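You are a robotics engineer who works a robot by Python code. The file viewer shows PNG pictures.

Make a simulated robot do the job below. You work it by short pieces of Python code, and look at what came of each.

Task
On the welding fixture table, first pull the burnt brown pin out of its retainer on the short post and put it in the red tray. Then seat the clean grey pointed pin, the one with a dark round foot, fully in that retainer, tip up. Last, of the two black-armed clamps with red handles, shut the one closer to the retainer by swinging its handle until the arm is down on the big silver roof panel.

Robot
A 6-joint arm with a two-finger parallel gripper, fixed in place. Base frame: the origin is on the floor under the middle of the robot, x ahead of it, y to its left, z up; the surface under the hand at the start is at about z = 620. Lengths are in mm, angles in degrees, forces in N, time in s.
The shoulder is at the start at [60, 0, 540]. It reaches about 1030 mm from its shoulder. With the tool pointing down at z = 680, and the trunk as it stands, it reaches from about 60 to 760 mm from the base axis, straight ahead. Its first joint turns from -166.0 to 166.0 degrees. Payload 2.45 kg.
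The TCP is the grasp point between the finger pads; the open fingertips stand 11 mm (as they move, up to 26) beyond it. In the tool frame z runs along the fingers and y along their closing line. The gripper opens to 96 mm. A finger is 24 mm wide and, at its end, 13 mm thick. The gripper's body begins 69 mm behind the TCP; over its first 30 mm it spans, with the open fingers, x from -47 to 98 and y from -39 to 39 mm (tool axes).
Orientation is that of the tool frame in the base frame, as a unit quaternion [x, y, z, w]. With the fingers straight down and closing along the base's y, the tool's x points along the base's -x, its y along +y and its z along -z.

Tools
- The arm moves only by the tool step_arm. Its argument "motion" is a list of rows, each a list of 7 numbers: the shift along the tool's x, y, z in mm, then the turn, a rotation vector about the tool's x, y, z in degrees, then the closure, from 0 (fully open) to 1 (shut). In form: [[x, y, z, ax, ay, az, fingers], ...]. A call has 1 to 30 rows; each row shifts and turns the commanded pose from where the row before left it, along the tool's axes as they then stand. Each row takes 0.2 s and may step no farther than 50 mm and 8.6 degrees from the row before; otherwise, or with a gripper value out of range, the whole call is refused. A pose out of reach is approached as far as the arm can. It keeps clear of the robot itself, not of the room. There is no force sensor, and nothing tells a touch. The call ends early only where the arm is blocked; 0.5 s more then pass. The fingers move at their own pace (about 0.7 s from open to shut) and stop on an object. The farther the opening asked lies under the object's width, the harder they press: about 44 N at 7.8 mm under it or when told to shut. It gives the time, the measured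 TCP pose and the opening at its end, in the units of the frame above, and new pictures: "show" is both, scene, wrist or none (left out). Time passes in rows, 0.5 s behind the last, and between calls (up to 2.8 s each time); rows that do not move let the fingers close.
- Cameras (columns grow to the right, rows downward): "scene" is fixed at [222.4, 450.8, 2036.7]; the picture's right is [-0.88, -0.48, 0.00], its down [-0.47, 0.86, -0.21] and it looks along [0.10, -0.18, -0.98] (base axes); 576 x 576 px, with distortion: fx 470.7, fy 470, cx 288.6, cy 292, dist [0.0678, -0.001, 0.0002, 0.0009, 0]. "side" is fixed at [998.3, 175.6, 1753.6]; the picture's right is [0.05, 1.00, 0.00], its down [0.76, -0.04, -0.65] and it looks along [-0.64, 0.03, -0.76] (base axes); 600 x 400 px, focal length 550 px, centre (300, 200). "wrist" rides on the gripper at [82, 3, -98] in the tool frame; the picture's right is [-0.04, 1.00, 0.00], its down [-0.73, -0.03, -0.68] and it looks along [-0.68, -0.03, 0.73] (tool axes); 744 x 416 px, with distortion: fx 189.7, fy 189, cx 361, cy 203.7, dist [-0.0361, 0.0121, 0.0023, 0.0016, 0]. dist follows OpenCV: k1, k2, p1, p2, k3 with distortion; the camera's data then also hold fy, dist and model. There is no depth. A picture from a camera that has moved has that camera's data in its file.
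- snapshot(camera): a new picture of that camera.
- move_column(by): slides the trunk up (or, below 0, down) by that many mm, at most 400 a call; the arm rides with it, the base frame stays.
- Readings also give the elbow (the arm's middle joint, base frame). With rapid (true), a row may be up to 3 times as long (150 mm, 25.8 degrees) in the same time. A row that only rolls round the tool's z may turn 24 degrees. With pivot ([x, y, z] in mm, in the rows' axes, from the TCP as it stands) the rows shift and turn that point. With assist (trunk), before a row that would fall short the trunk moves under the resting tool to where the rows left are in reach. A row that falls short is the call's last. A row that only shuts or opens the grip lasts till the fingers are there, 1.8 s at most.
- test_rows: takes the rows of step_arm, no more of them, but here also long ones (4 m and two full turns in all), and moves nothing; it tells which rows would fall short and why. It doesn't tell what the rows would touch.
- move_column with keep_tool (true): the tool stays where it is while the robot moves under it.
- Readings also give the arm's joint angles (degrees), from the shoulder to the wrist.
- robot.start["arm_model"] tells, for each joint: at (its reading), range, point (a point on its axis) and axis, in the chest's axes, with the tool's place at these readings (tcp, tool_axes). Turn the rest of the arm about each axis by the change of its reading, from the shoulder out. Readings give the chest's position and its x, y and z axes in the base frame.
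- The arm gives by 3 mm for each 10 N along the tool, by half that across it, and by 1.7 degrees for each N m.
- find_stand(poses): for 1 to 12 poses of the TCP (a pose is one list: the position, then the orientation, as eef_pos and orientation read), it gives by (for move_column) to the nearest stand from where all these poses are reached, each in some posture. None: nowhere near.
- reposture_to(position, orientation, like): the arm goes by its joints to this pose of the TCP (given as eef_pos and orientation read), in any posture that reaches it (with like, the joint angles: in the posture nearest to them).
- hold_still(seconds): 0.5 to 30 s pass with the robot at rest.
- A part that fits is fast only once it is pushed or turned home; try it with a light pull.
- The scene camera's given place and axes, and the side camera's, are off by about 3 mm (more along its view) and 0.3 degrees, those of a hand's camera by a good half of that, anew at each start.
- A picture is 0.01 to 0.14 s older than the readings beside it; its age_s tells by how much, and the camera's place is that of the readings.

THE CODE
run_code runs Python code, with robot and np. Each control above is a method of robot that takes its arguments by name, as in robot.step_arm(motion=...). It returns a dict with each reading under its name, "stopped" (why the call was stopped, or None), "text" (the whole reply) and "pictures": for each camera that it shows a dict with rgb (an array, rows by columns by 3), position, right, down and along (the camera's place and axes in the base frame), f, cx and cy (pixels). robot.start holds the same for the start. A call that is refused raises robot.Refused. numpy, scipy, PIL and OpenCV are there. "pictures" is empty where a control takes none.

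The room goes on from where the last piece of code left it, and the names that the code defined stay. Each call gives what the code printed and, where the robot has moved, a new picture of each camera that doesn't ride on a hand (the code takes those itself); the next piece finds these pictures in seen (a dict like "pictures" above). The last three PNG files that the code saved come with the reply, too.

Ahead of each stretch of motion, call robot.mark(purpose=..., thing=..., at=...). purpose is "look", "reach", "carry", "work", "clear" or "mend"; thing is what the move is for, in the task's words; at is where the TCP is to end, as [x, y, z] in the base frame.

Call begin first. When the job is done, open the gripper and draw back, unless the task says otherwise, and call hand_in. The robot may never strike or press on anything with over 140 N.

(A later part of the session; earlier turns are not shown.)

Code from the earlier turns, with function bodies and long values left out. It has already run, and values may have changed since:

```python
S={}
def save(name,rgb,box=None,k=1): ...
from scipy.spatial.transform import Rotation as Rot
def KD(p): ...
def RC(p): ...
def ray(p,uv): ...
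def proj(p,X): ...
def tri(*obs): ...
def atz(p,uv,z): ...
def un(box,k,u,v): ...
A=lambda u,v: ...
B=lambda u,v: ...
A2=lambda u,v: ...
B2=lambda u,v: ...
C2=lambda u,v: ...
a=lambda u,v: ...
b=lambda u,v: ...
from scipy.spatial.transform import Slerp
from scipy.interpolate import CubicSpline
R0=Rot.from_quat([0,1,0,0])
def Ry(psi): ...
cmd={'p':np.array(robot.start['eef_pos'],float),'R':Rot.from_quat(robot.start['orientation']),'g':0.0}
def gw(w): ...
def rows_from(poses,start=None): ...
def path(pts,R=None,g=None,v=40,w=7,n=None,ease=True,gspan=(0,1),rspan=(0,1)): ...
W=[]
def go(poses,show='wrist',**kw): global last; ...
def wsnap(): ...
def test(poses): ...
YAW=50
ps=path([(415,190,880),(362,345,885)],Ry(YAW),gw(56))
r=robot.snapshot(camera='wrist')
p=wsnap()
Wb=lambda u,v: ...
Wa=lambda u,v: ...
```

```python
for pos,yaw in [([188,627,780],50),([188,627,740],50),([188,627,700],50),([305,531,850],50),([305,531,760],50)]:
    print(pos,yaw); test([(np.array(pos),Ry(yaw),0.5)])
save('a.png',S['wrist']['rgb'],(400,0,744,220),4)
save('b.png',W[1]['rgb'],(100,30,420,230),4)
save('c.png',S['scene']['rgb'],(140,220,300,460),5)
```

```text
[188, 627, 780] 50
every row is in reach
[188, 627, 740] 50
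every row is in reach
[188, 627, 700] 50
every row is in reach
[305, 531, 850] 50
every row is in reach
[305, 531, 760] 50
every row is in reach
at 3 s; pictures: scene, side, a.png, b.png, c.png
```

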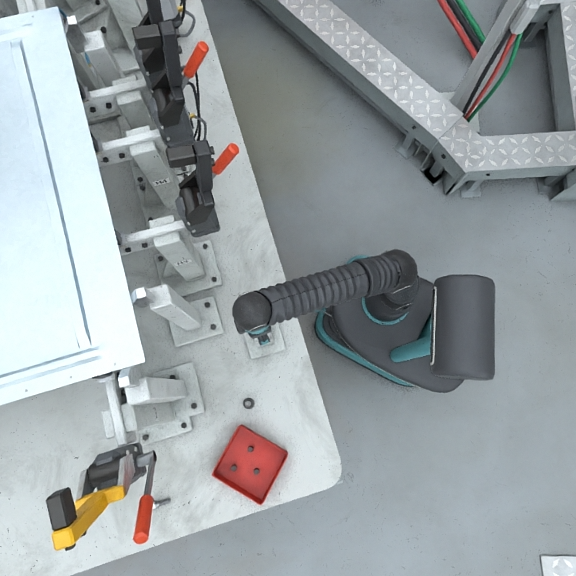

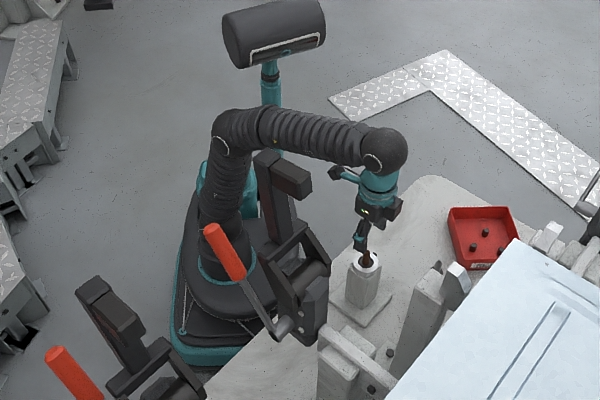

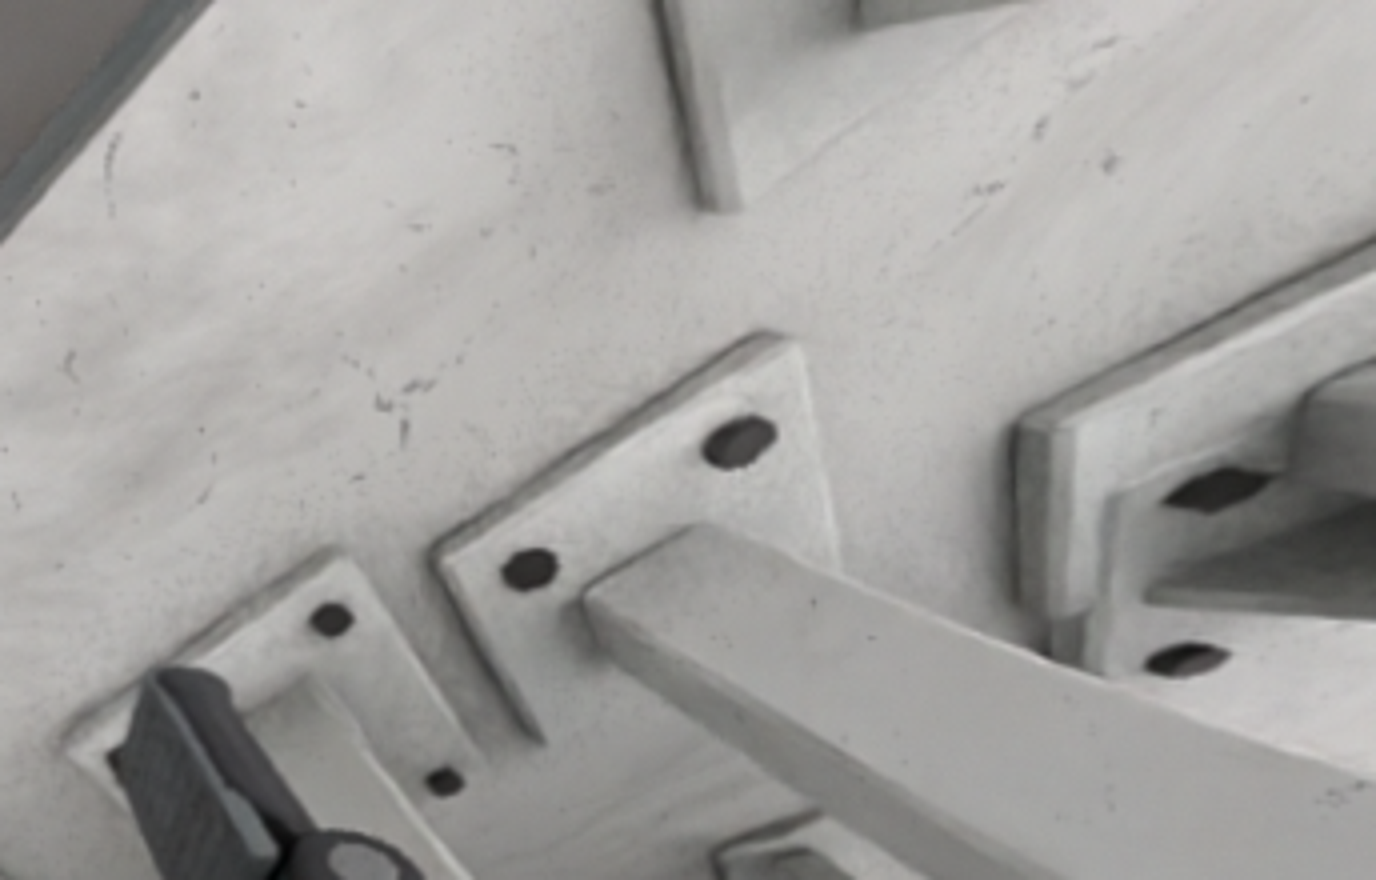

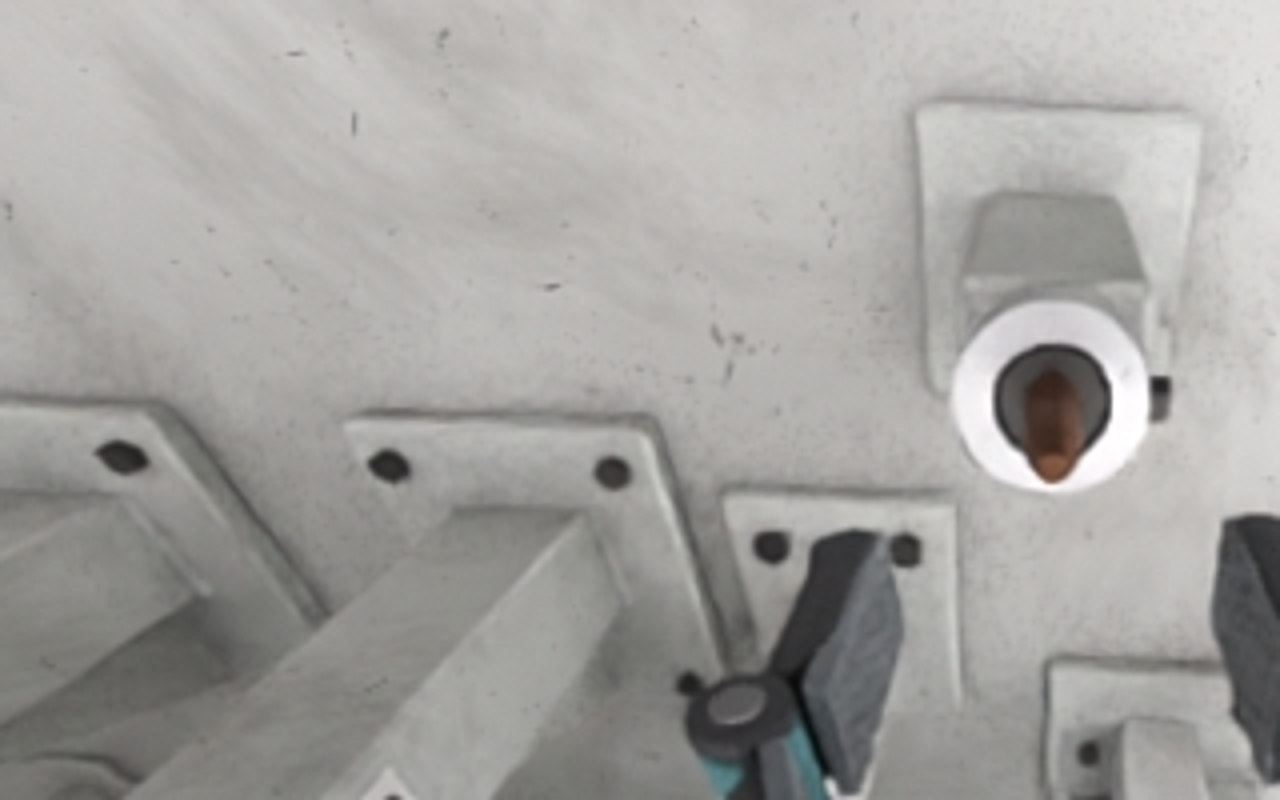

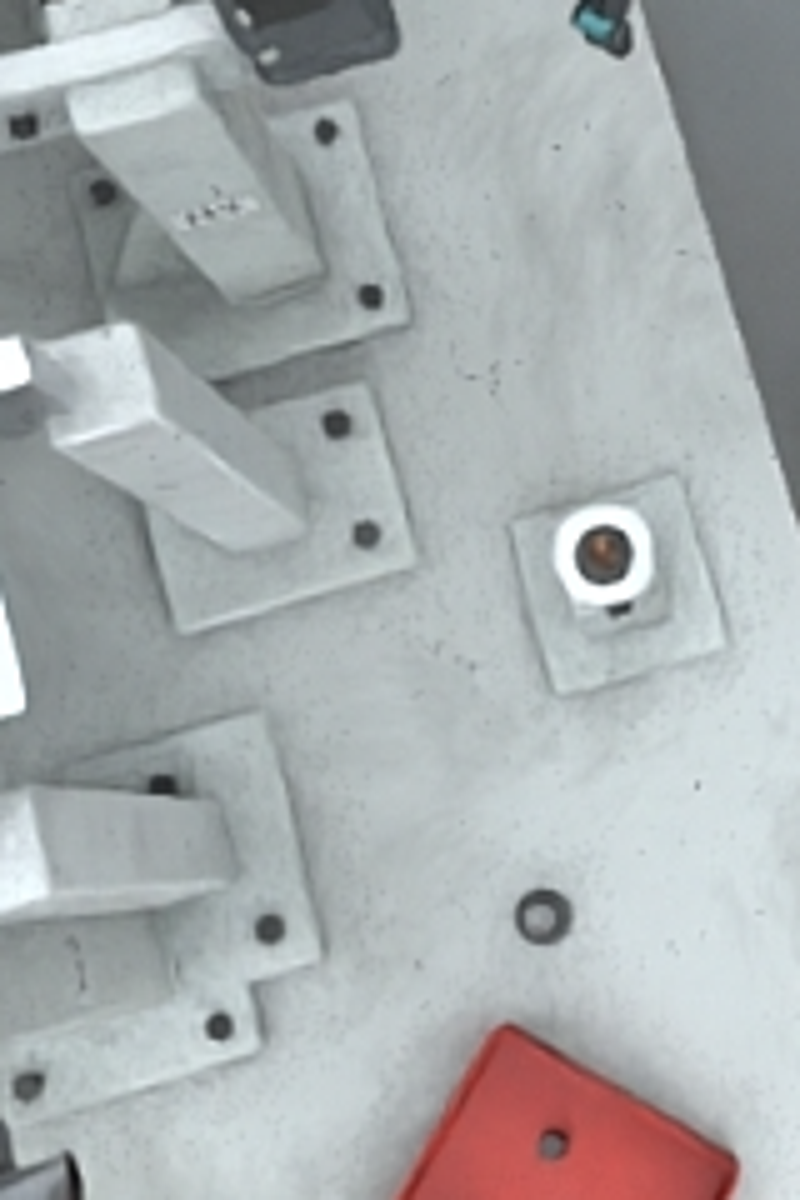

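```python
from scipy.optimize import least_squares
S['wrist']['eef']=np.array(robot.start['eef_pos']);S['wrist']['quat']=np.array(robot.start['orientation'])
S['scene']['name']='scene';S['side']['name']='side'
w0=lambda u,v:(S['wrist'],un((400,0),4,u,v))
w1=lambda u,v:(W[1],un((100,30),4,u,v))
w17=lambda u,v:(W[1],un((420,110),7,u,v))
w116=lambda u,v:(W[1],un((333,100),16,u,v))
sc=lambda u,v:(S['scene'],un((140,220),5,u,v))
sd=lambda u,v:(S['side'],un((240,220),4,u,v))
F={
'b1':[sc(326,131),w0(530,569),w1(389,466)],
'b2':[sc(371,296),w0(739,441),w1(612,472)],
'b3':[sc(337,424),w0(1217,489),w1(771,547)],
'b4':[sc(366,534),w1(905,550)],
'b5':[w0(332,619),w1(123,456)],
'b6':[w0(1185,660),sd(598,532)],
'tp1':[A(352,796),B(694,341),w17(549,420)],
'tp2':[A(382,907),B(742,281),w17(750,426)],
'tp3':[A(268,889),B(806,357),w17(562,570)],
'gtip':[A(341,571),B(557,407),w17(234,374)],
'btip':[A(402,200),B(269,366),w116(482,752)],
'ret':[A(404,205),B(263,408),w116(482,485)],
'c1':[A(307,680),B(655,398),w17(352,487)],
'c2':[A(536,812),B(603,192),w17(995,155)],
'c3':[A(407,1068),B(831,189),w17(1052,505)],
'c4':[A(167,921),w17(506,738)],
'htop':[A2(668,741),B2(186,442)],
'h2top':[A2(516,233),C2(175,567)],
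'atop':[A2(508,738),B2(436,122)],
'a2top':[A2(335,138),C2(365,250)],
'pcorner':[a(144.5,363),b(515,238)],
}
CAL={'scene':np.zeros(6),'side':np.zeros(6),'wrist':np.zeros(6)}
def cal(p,C=None):
    C=CAL if C is None else C
    d=C[p.get('name','wrist')];M=RC(p)
    q=dict(p);q['position']=np.array(p['position'])+M.T@d[:3]
    M2=Rot.from_rotvec(np.radians(d[3:])).as_matrix().T@M
    q['right'],q['down'],q['along']=M2
    return q
def bundle(F,verbose=True):
    names=list(F);X0=np.array([tri(*F[n])[0] for n in names])
    cams=list({id(p):p for n in names for p,_ in F[n]}.values())
    wc=[id(p) for p in cams if 'name' not in p]
    sig=np.r_[3,3,5,.3,.3,.3,3,3,5,.3,.3,.3,1.7,1.7,2.5,.17,.17,.17]
    def un_(x): return {'scene':x[:6],'side':x[6:12],'wrist':x[12:18]},x[18:18+6*len(wc)].reshape(-1,6),x[18+6*len(wc):].reshape(-1,3)
    def res(x):
        C,E,X=un_(x);cc={}
        for p in cams:
            C2_=C
            if id(p) in wc: C2_={'wrist':C['wrist']+E[wc.index(id(p))]}
            cc[id(p)]=cal(p,C2_)
        o=[x[:18]/sig,(E/np.r_[.4,.4,.4,.08,.08,.08]).ravel()]
        for n,Xi in zip(names,X):
            for p,uv in F[n]: o.append((proj(cc[id(p)],Xi)-uv)/.4)
        return np.concatenate(o)
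    s=least_squares(res,np.r_[np.zeros(18+6*len(wc)),X0.ravel()],loss='soft_l1',f_scale=2)
    C,E,X=un_(s.x);CAL.update(C)
    if verbose:
        print(C,E)
        for n,Xi in zip(names,X): print(n,Xi,[np.round(proj(cal(p),Xi)-uv,1).tolist() for p,uv in F[n]])
    return dict(zip(names,X))
PT=bundle(F)
```

```text
{'scene': array([-5.57,  0.79,  9.49, -2.23, -1.09,  1.42]), 'side': array([13.77, -2.43, 13.02, -0.13,  2.31, -1.1 ]), 'wrist': array([30.91, 39.04,  5.07, -4.46, -0.17,  0.36])} [[-0.19  0.35  0.35 -0.08 -0.08 -0.1 ]
 [ 0.43 -0.13 -0.24 -0.    0.04  0.27]]
b1 [554.81 273.91 774.61] [[18.7, 12.6], [-1.2, 1.7], [0.7, -1.2]]
b2 [529.7  330.04 750.05] [[9.3, 3.3], [-1.8, 0.3], [0.2, 2.6]]
b3 [533.58 408.62 782.1 ] [[-1.2, 0.4], [-3.2, -1.9], [-1.6, 26.6]]
b4 [508.06 449.12 694.7 ] [[-0.1, -0.7], [0.9, -0.3]]
b5 [562.24 215.6  788.42] [[-0.6, 3.1], [1.0, -21.6]]
b6 [569.01 418.9  805.92] [[-2.6, 0.3], [0.1, -0.2]]
tp1 [256.49 693.57 691.81] [[-0.3, -0.4], [0.2, 0.2], [1.1, 0.4]]
tp2 [213.74 735.   693.2 ] [[0.3, -0.3], [0.3, 0.1], [0.7, 0.7]]
tp3 [272.57 755.38 697.01] [[0.0, 0.0], [0.0, -0.1], [0.4, 0.6]]
gtip [317.28 590.01 718.38] [[-0.7, -0.5], [0.2, -0.0], [1.0, 0.0]]
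btip [367.77 401.46 839.98] [[-0.2, -0.9], [0.3, -0.0], [1.0, -0.3]]
ret [368.49 402.74 802.59] [[0.1, -0.2], [-0.1, 0.1], [1.0, -0.1]]
c1 [308.84 650.27 715.76] [[-1.7, -0.3], [0.4, -0.9], [0.5, -0.5]]
c2 [163.36 651.48 717.99] [[0.3, 0.3], [-0.7, 0.6], [1.1, 1.2]]
c3 [163.83 793.81 719.78] [[0.5, 0.8], [-1.0, -0.0], [0.3, 1.5]]
c4 [311.29 786.73 726.48] [[-0.1, -0.1], [0.4, 0.5]]
htop [ 544.17  123.69 1160.17] [[0.1, -0.2], [0.1, 0.0]]
h2top [ 707.82  -44.79 1149.1 ] [[-0.0, 0.0], [-0.0, -0.0]]
atop [ 543.9   197.47 1292.54] [[0.1, -0.1], [0.1, 0.0]]
a2top [ 707.87   28.98 1282.88] [[-0.1, 0.2], [-0.1, -0.0]]
pcorner [ 512.59  578.   1076.64] [[-0.2, 0.1], [-0.2, -0.0]]
at 3 s; pictures: none, as the robot has not moved
```

```python
for k in CAL: CAL[k]=np.zeros(6)
for n,o in {'b1':[sc(326,131),w1(389,466)],'b2':[sc(371,296),w1(612,472)],'b3':[sc(337,424),w1(771,547)],'b4':[sc(366,534),w1(905,550)]}.items():
    X,e=tri(*o);print(n,X,e,(proj(S['wrist'],X)-[400,0])*4)
for uv in [(332,619),(444,781),(530,569),(739,441),(1217,489),(1185,660)]:
    X=atz(*w0(*uv),645);print(uv,X,(proj(W[1],X)-[100,30])*4,(proj(S['scene'],X)-[140,220])*5,(proj(S['side'],X)-[240,220])*4)
```

```text
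b1 [666.59 183.59 625.49] [0.3, 0.3] [ 98.54 762.42]
b2 [588.94 262.55 621.77] [1.1, 1.1] [292.7  626.39]
b3 [564.21 342.88 626.4 ] [2.1, 2.1] [495.19 577.92]
b4 [512.94 392.98 627.27] [3.2, 3.2] [692.2  455.59]
(332, 619) [571.81 262.95 645.  ] [604.9  469.46] [386.42 300.47] [370.36 674.99]
(444, 781) [668.25 358.94 645.  ] [681.73 680.4 ] [166.74 361.58] [584.98 861.45]
(530, 569) [550.59 337.78 645.  ] [762.09 542.08] [353.57 423.23] [510.58 627.86]
(739, 441) [501.74 386.7  645.  ] [897.18 546.72] [382.32 532.93] [590.08 534.76]
(1217, 489) [530.51 568.52 645.  ] [1084.73  751.34] [178.81 783.27] [940.48 570.47]
(1185, 660) [606.93 644.72 645.  ] [1072.83  850.  ] [ -5.89 837.98] [1127.41  707.39]
at 3 s; pictures: none, as the robot has not moved
```

```python
F.update({'b1':[sc(326,131),w1(389,466)],
'b2':[sc(371,296),w0(332,619),w1(612,472)],
'b3':[sc(337,424),w0(530,569),w1(771,547)],
'b4':[sc(366,534),w0(739,441),w1(905,550),sd(598,532)],
'b5':[w0(444,781),w1(689,684)],
'b6':[w0(1217,489),w1(1088,753),sc(162,785)]})
PT=bundle(F)
```

```text
{'scene': array([ 0.1 , -1.44,  2.86, -0.25,  0.16,  0.19]), 'side': array([ 4.71,  0.75,  0.75, -0.42, -0.15, -0.08]), 'wrist': array([-0.01,  0.86,  0.37, -0.16, -0.13,  0.08])} [[ 0.09  0.04 -0.07 -0.03  0.01  0.01]
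 [-0.09  0.    0.08 -0.01 -0.04  0.01]]
b1 [655.39 187.41 638.78] [[0.1, -0.1], [0.1, 0.1]]
b2 [577.26 265.53 639.82] [[0.2, 0.2], [-0.4, -0.0], [-0.0, 0.3]]
b3 [556.67 343.41 638.33] [[-0.1, 0.1], [-0.3, 0.1], [0.0, -0.0]]
b4 [506.6  392.71 638.8 ] [[0.2, 0.2], [-0.5, 0.1], [-0.1, 0.2], [0.1, -0.1]]
b5 [676.93 364.39 638.93] [[-0.3, 0.1], [0.1, 0.1]]
b6 [535.74 574.75 640.89] [[-0.9, 0.3], [-0.0, 0.1], [0.1, 0.2]]
tp1 [240.11 639.98 641.91] [[-0.1, -0.2], [0.1, 0.3], [0.4, 0.1]]
tp2 [195.82 681.93 642.83] [[0.3, -0.2], [0.3, 0.0], [0.1, 0.1]]
tp3 [255.95 704.35 643.11] [[0.3, 0.1], [-0.1, 0.4], [0.2, 0.4]]
gtip [304.46 535.05 673.85] [[-0.3, -0.3], [-0.1, 0.3], [0.5, 0.1]]
btip [361.26 347.22 812.84] [[-0.3, -0.6], [0.4, -0.1], [0.2, -0.0]]
ret [361.16 347.02 773.09] [[0.2, 0.2], [0.0, 0.0], [0.0, 0.2]]
c1 [295.21 596.95 667.87] [[-1.4, -0.2], [0.2, -0.4], [0.2, -0.4]]
c2 [146.51 595.81 676.63] [[-0.0, 0.3], [-0.4, -0.2], [0.0, 0.2]]
c3 [144.91 742.8  668.98] [[0.1, 0.5], [-0.8, -0.1], [-0.1, 0.5]]
c4 [296.77 739.91 667.64] [[-0.2, -0.1], [0.2, 0.0]]
htop [ 548.18   79.87 1158.23] [[0.1, -0.1], [0.1, 0.0]]
h2top [ 717.63  -89.7  1155.13] [[0.0, -0.0], [0.0, 0.0]]
atop [ 547.37  161.13 1290.7 ] [[0.0, -0.0], [0.0, 0.0]]
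a2top [ 716.85   -8.06 1289.2 ] [[-0.1, 0.1], [-0.1, -0.0]]
pcorner [ 508.16  540.35 1049.85] [[0.1, -0.1], [0.1, 0.0]]
at 3 s; pictures: none, as the robot has not moved
```

```python
off=cmd['p']-np.array(last['eef_pos'])
r=go(path([np.array([361.2,347.0,828])+off],g=gw(36),v=25))
p=wsnap()
save('a.png',p['rgb'],(300,110,430,250),7)
r=robot.snapshot(camera='side');save('b.png',r['pictures']['side']['rgb'],(330,200,410,310),9)
```

```text
t 4.5 pos [362.2, 346.2, 827.8] err [-0.8  0.9 -1.9] rot err [-0.2   0.16 -0.1 ] w 35.6 stopped None q [-48.9, 6.5, 0.0, 74.2, -0.1, 99.4, -1.0] chest [-0.5, 0.0, 539.4]
at 5 s; pictures: scene, side, a.png, b.png
```

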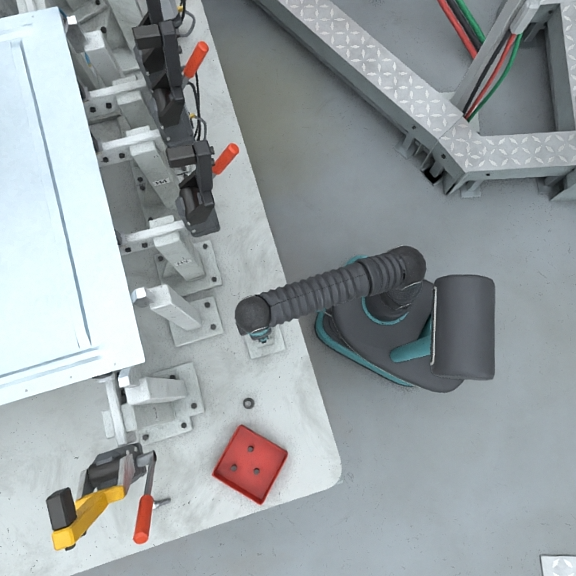

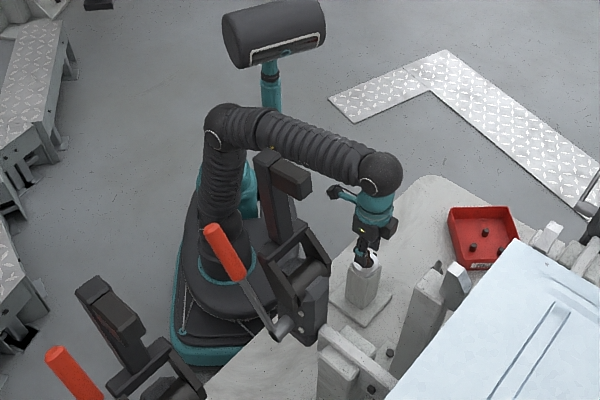

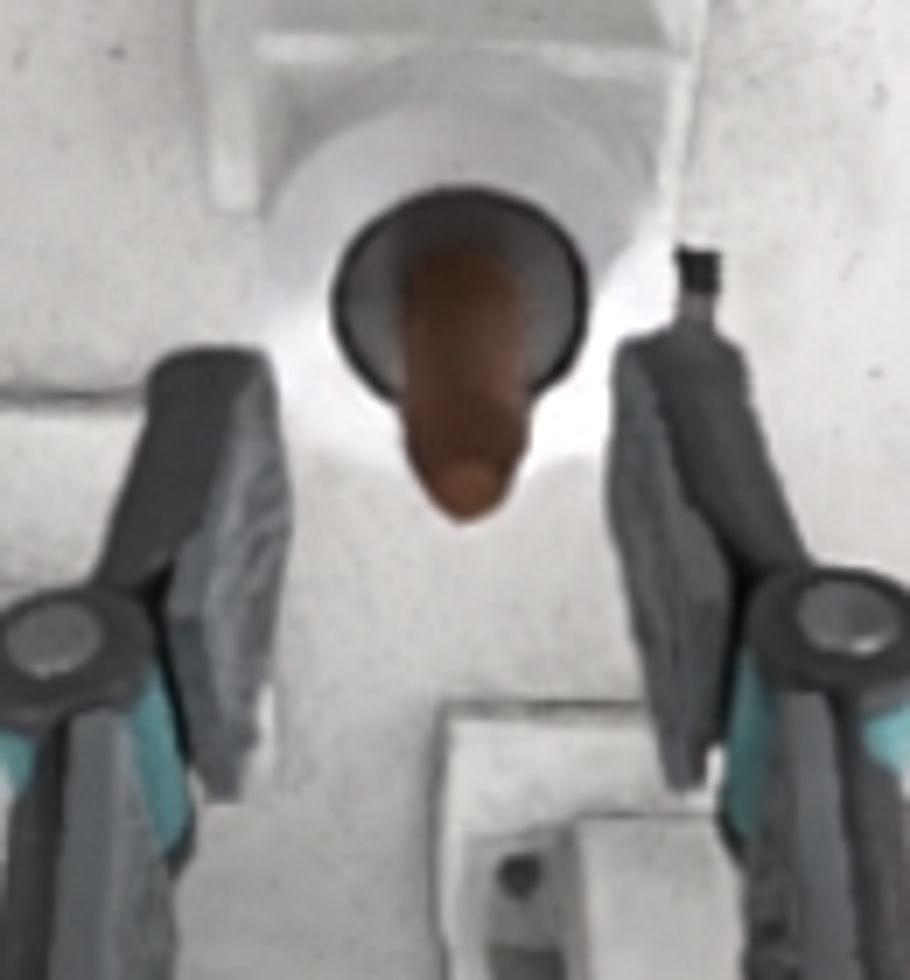

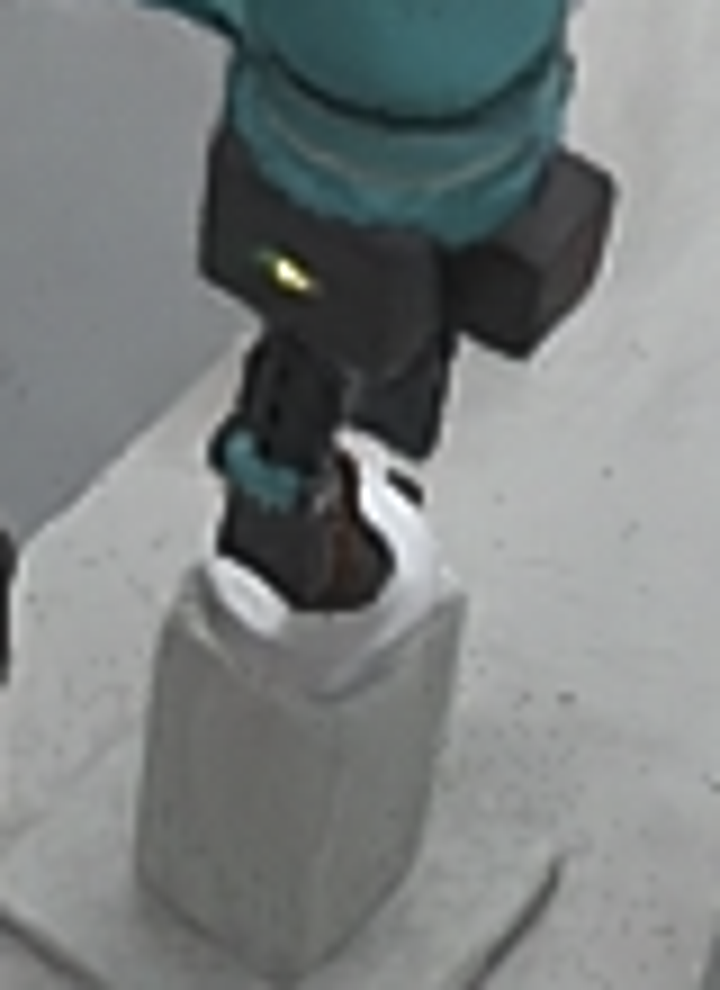

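```python
from scipy.ndimage import map_coordinates, gaussian_filter
def gray(p): return p['rgb'].astype(float).mean(2)
def edge_pts(p,c,rad,angs,span=2.5,sign=1,img=None):
    """edge points near the horizontal circle (c,rad); sign=+1: brighter outward"""
    G=gray(p) if img is None else img;q=cal(p);out=[]
    for t in np.radians(angs):
        rr=np.linspace(rad-span,rad+span,61)
        X=np.array(c)+np.c_[rr*np.cos(t),rr*np.sin(t),0*rr]
        uv=proj(q,X);v=map_coordinates(G,[uv[:,1],uv[:,0]],order=3)
        d=sign*np.gradient(gaussian_filter(v,2));i=np.argmax(d[3:-3])+3
        out.append(uv[i])
    return np.array(out)
def backz(p,uvs,z):
    q=cal(p);return np.array([atz(q,uv,z) for uv in uvs])
def fitc(P):
    s=least_squares(lambda x:np.hypot(P[:,0]-x[0],P[:,1]-x[1])-x[2],[*P[:,:2].mean(0),15],loss='soft_l1',f_scale=.2)
    return s.x,np.std(s.fun)
angs=np.arange(50+45,50+316,5)
E=[edge_pts(p,[361.2,347,773],16,angs) for p in W[:3]]
for z in [767,770,773,776,779]:
    print(z,[fitc(backz(p,e,z)) for p,e in zip(W[1:3],E[1:])])
w2=lambda u,v:(W[2],un((300,110),7,u,v))
c=lambda o:(cal(o[0]),o[1])
print(tri(c(w116(482,752)),c(w2(466,490))))
# automatic feature tracks between wrist pictures
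def tracks(p,q,zg=620,n=150,mask=None):
    pass
save('a.png',W[2]['rgb'],None,2)
```

```text
767 [(array([363.29, 349.37,  17.02]), np.float64(0.1744618377711964)), (array([364.14, 351.37,  17.15]), np.float64(0.11843448428498748))]
770 [(array([362.5 , 348.49,  16.78]), np.float64(0.17201075308752822)), (array([363.11, 350.14,  16.83]), np.float64(0.11620609637224068))]
773 [(array([361.71, 347.6 ,  16.54]), np.float64(0.16955971894445654)), (array([362.07, 348.92,  16.5 ]), np.float64(0.11397776196082404))]
776 [(array([360.91, 346.71,  16.3 ]), np.float64(0.1671087350189879)), (array([361.04, 347.7 ,  16.18]), np.float64(0.11174948036631718))]
779 [(array([360.12, 345.82,  16.07]), np.float64(0.1646578022563534)), (array([360.01, 346.47,  15.86]), np.float64(0.10952125086293124))]
(array([359.33, 345.26, 818.47]), [0.3, 0.3])
at 5 s; pictures: a.png
```

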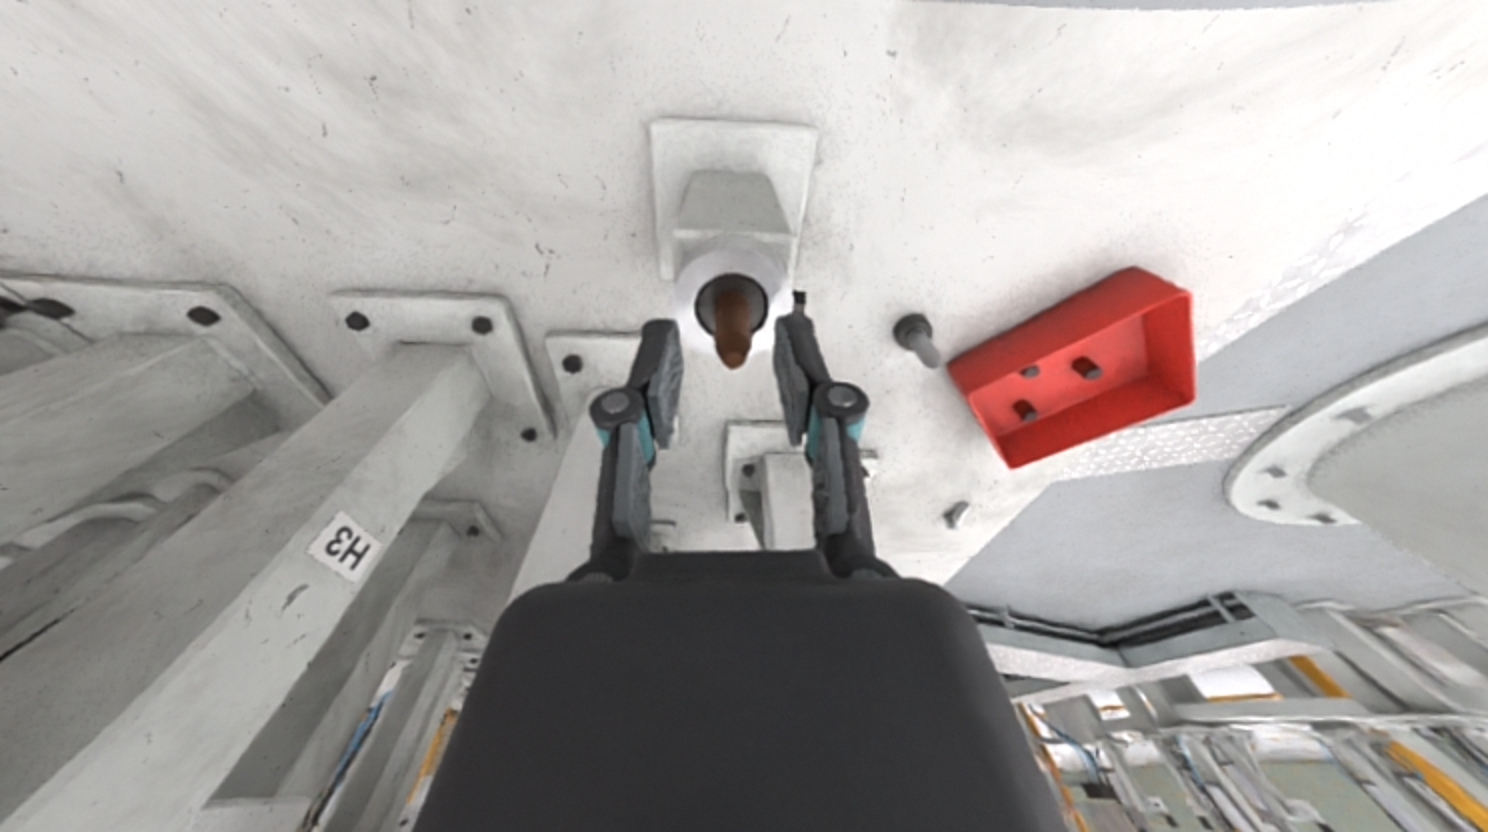

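```python
ps=path([[362.2,346.9,808]],g=gw(28),n=3)
ps+=[(ps[-1][0],ps[-1][1],1.0)]
r=go(ps)
p=wsnap()
save('a.png',p['rgb'],(300,120,430,260),7)
r=robot.snapshot(camera='side');save('b.png',r['pictures']['side']['rgb'],(330,200,410,310),9)
```

```text
t 6.2 pos [360.9, 347.7, 806.7] err [-1.3  0.8 -1.3] rot err [-0.41  0.06 -0.1 ] w 15.1 stopped None q [-49.1, 5.9, 0.0, 78.2, -0.2, 96.1, -0.8] chest [-0.5, 0.0, 539.5]
at 6 s; pictures: scene, side, a.png, b.png
```

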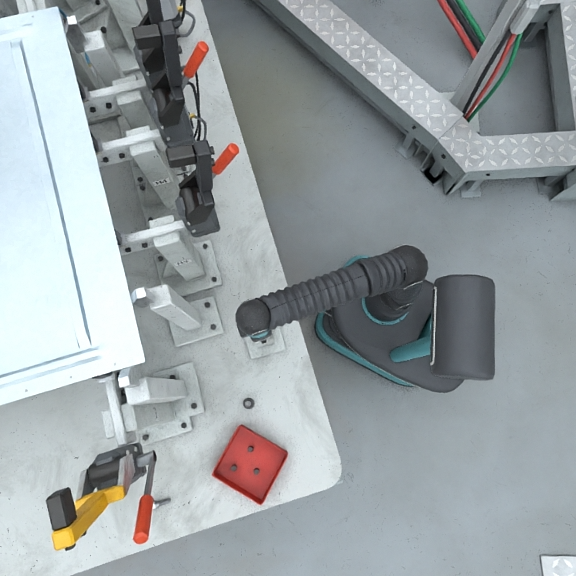

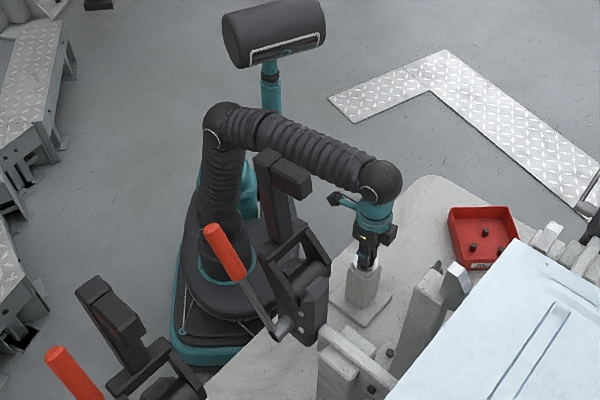

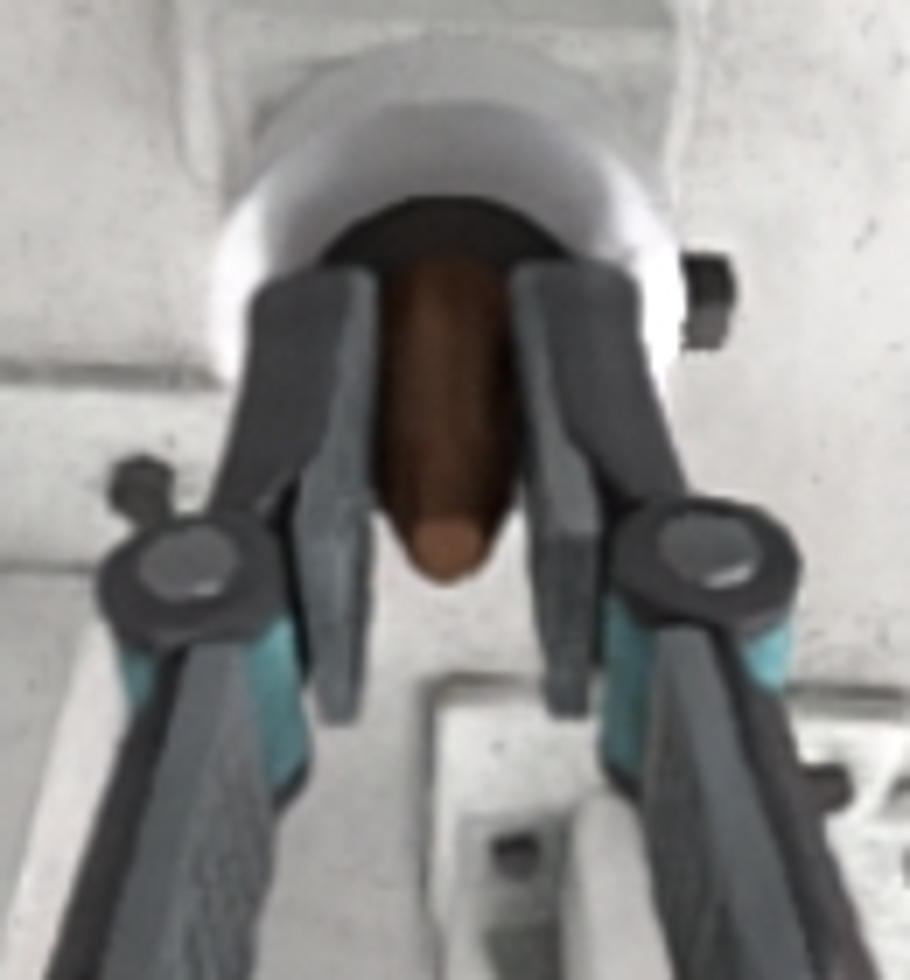

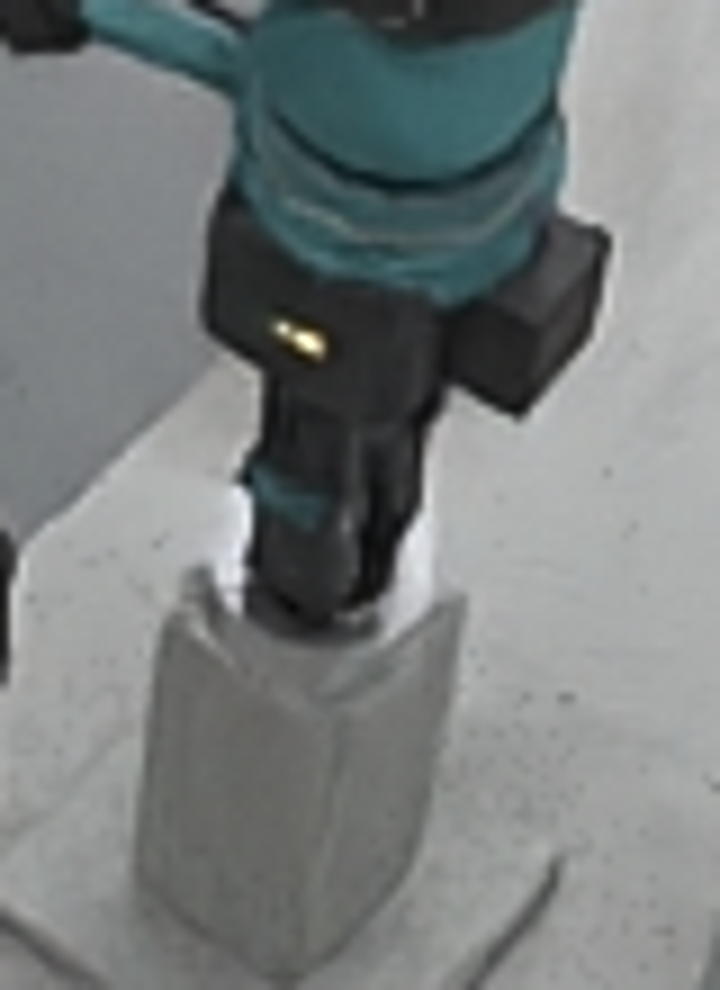

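```python
REF=W[-1]; REFcmd=cmd['p'].copy()
robot.mark(purpose='work',thing='pull the burnt brown pin out of its retainer',at=[361,347.5,852])
p0=cmd['p'].copy()
ps=[(p0+[0,0,dz],cmd['R'],1.0) for dz in [3,7,12,18,25,33,41,46]]
r=go(ps)
p=wsnap()
save('a.png',p['rgb'],(300,100,430,240),7)
r=robot.snapshot(camera='side');save('b.png',r['pictures']['side']['rgb'],(330,200,410,310),9)
```

```text
t 8.1 pos [361.1, 346.9, 853.2] err [-1.1  0.  -0.8] rot err [-0.3   0.11 -0.1 ] w 15.1 stopped None q [-49.2, 7.8, 0.0, 68.6, -0.2, 103.7, -0.7] chest [-0.5, 0.0, 539.4]
at 8 s; pictures: scene, side, a.png, b.png
```

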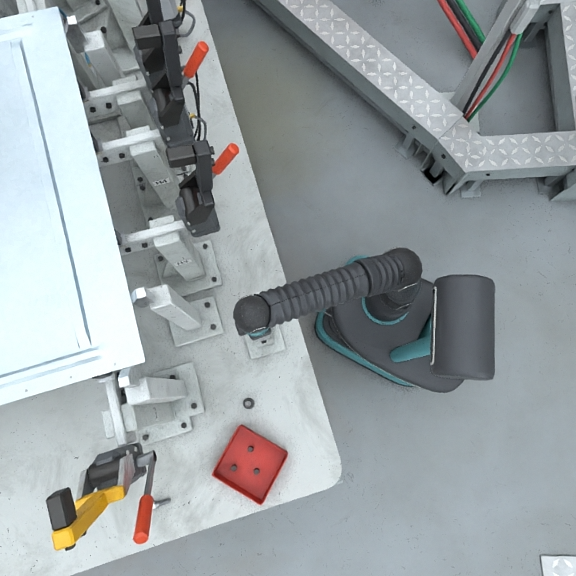

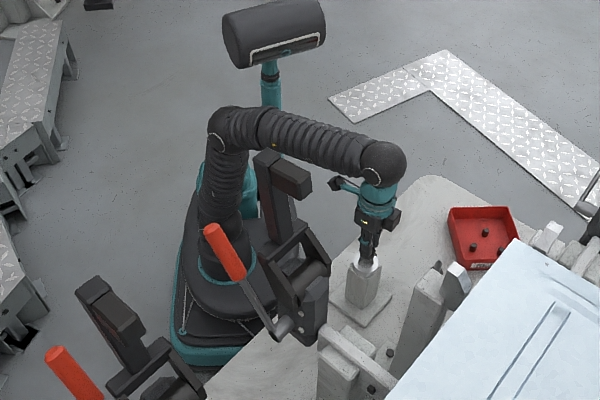

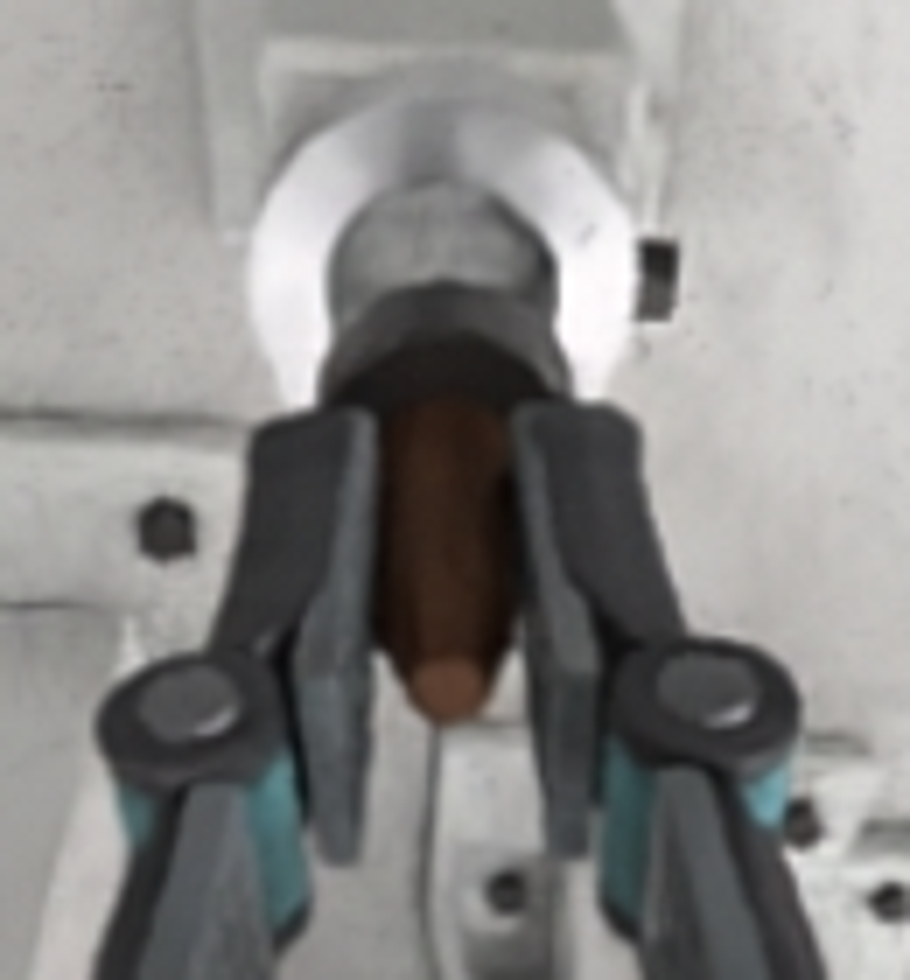

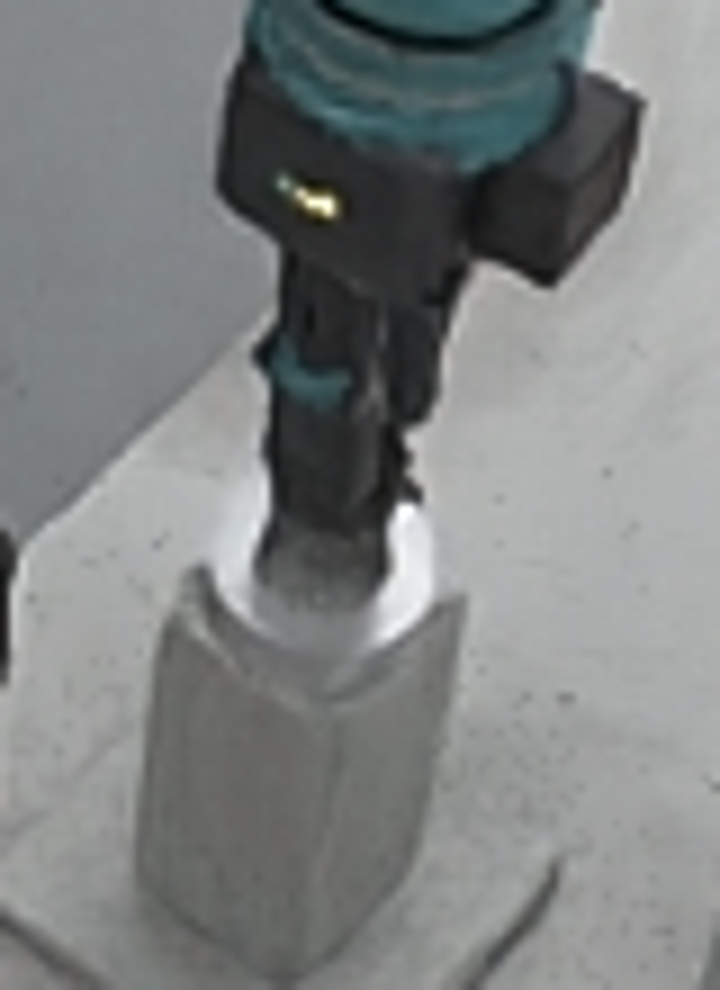

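```python
ps=path([(320,430,850),(225,590,795),(192,633,740),(190,635,692)],v=42)
test(ps)
robot.mark(purpose='carry',thing='burnt brown pin to the red tray',at=[189,636,671])
r=go(ps)
p=wsnap()
save('a.png',p['rgb'],None,2)
save('b.png',p['rgb'],(270,90,490,270),5)
r=robot.snapshot(camera='side');save('c.png',r['pictures']['side']['rgb'],(420,170,540,290),7)
```

```text
every row is in reach
t 10.9 pos [190.0, 634.1, 690.1] err [-0.  -0.9 -1.9] rot err [ 0.06  0.15 -0.05] w 15.1 stopped None q [-78.5, 33.7, 0.0, 55.0, 0.1, 91.4, 28.6] chest [-0.5, 0.1, 539.4]
at 11 s; pictures: scene, side, a.png, b.png, c.png
```

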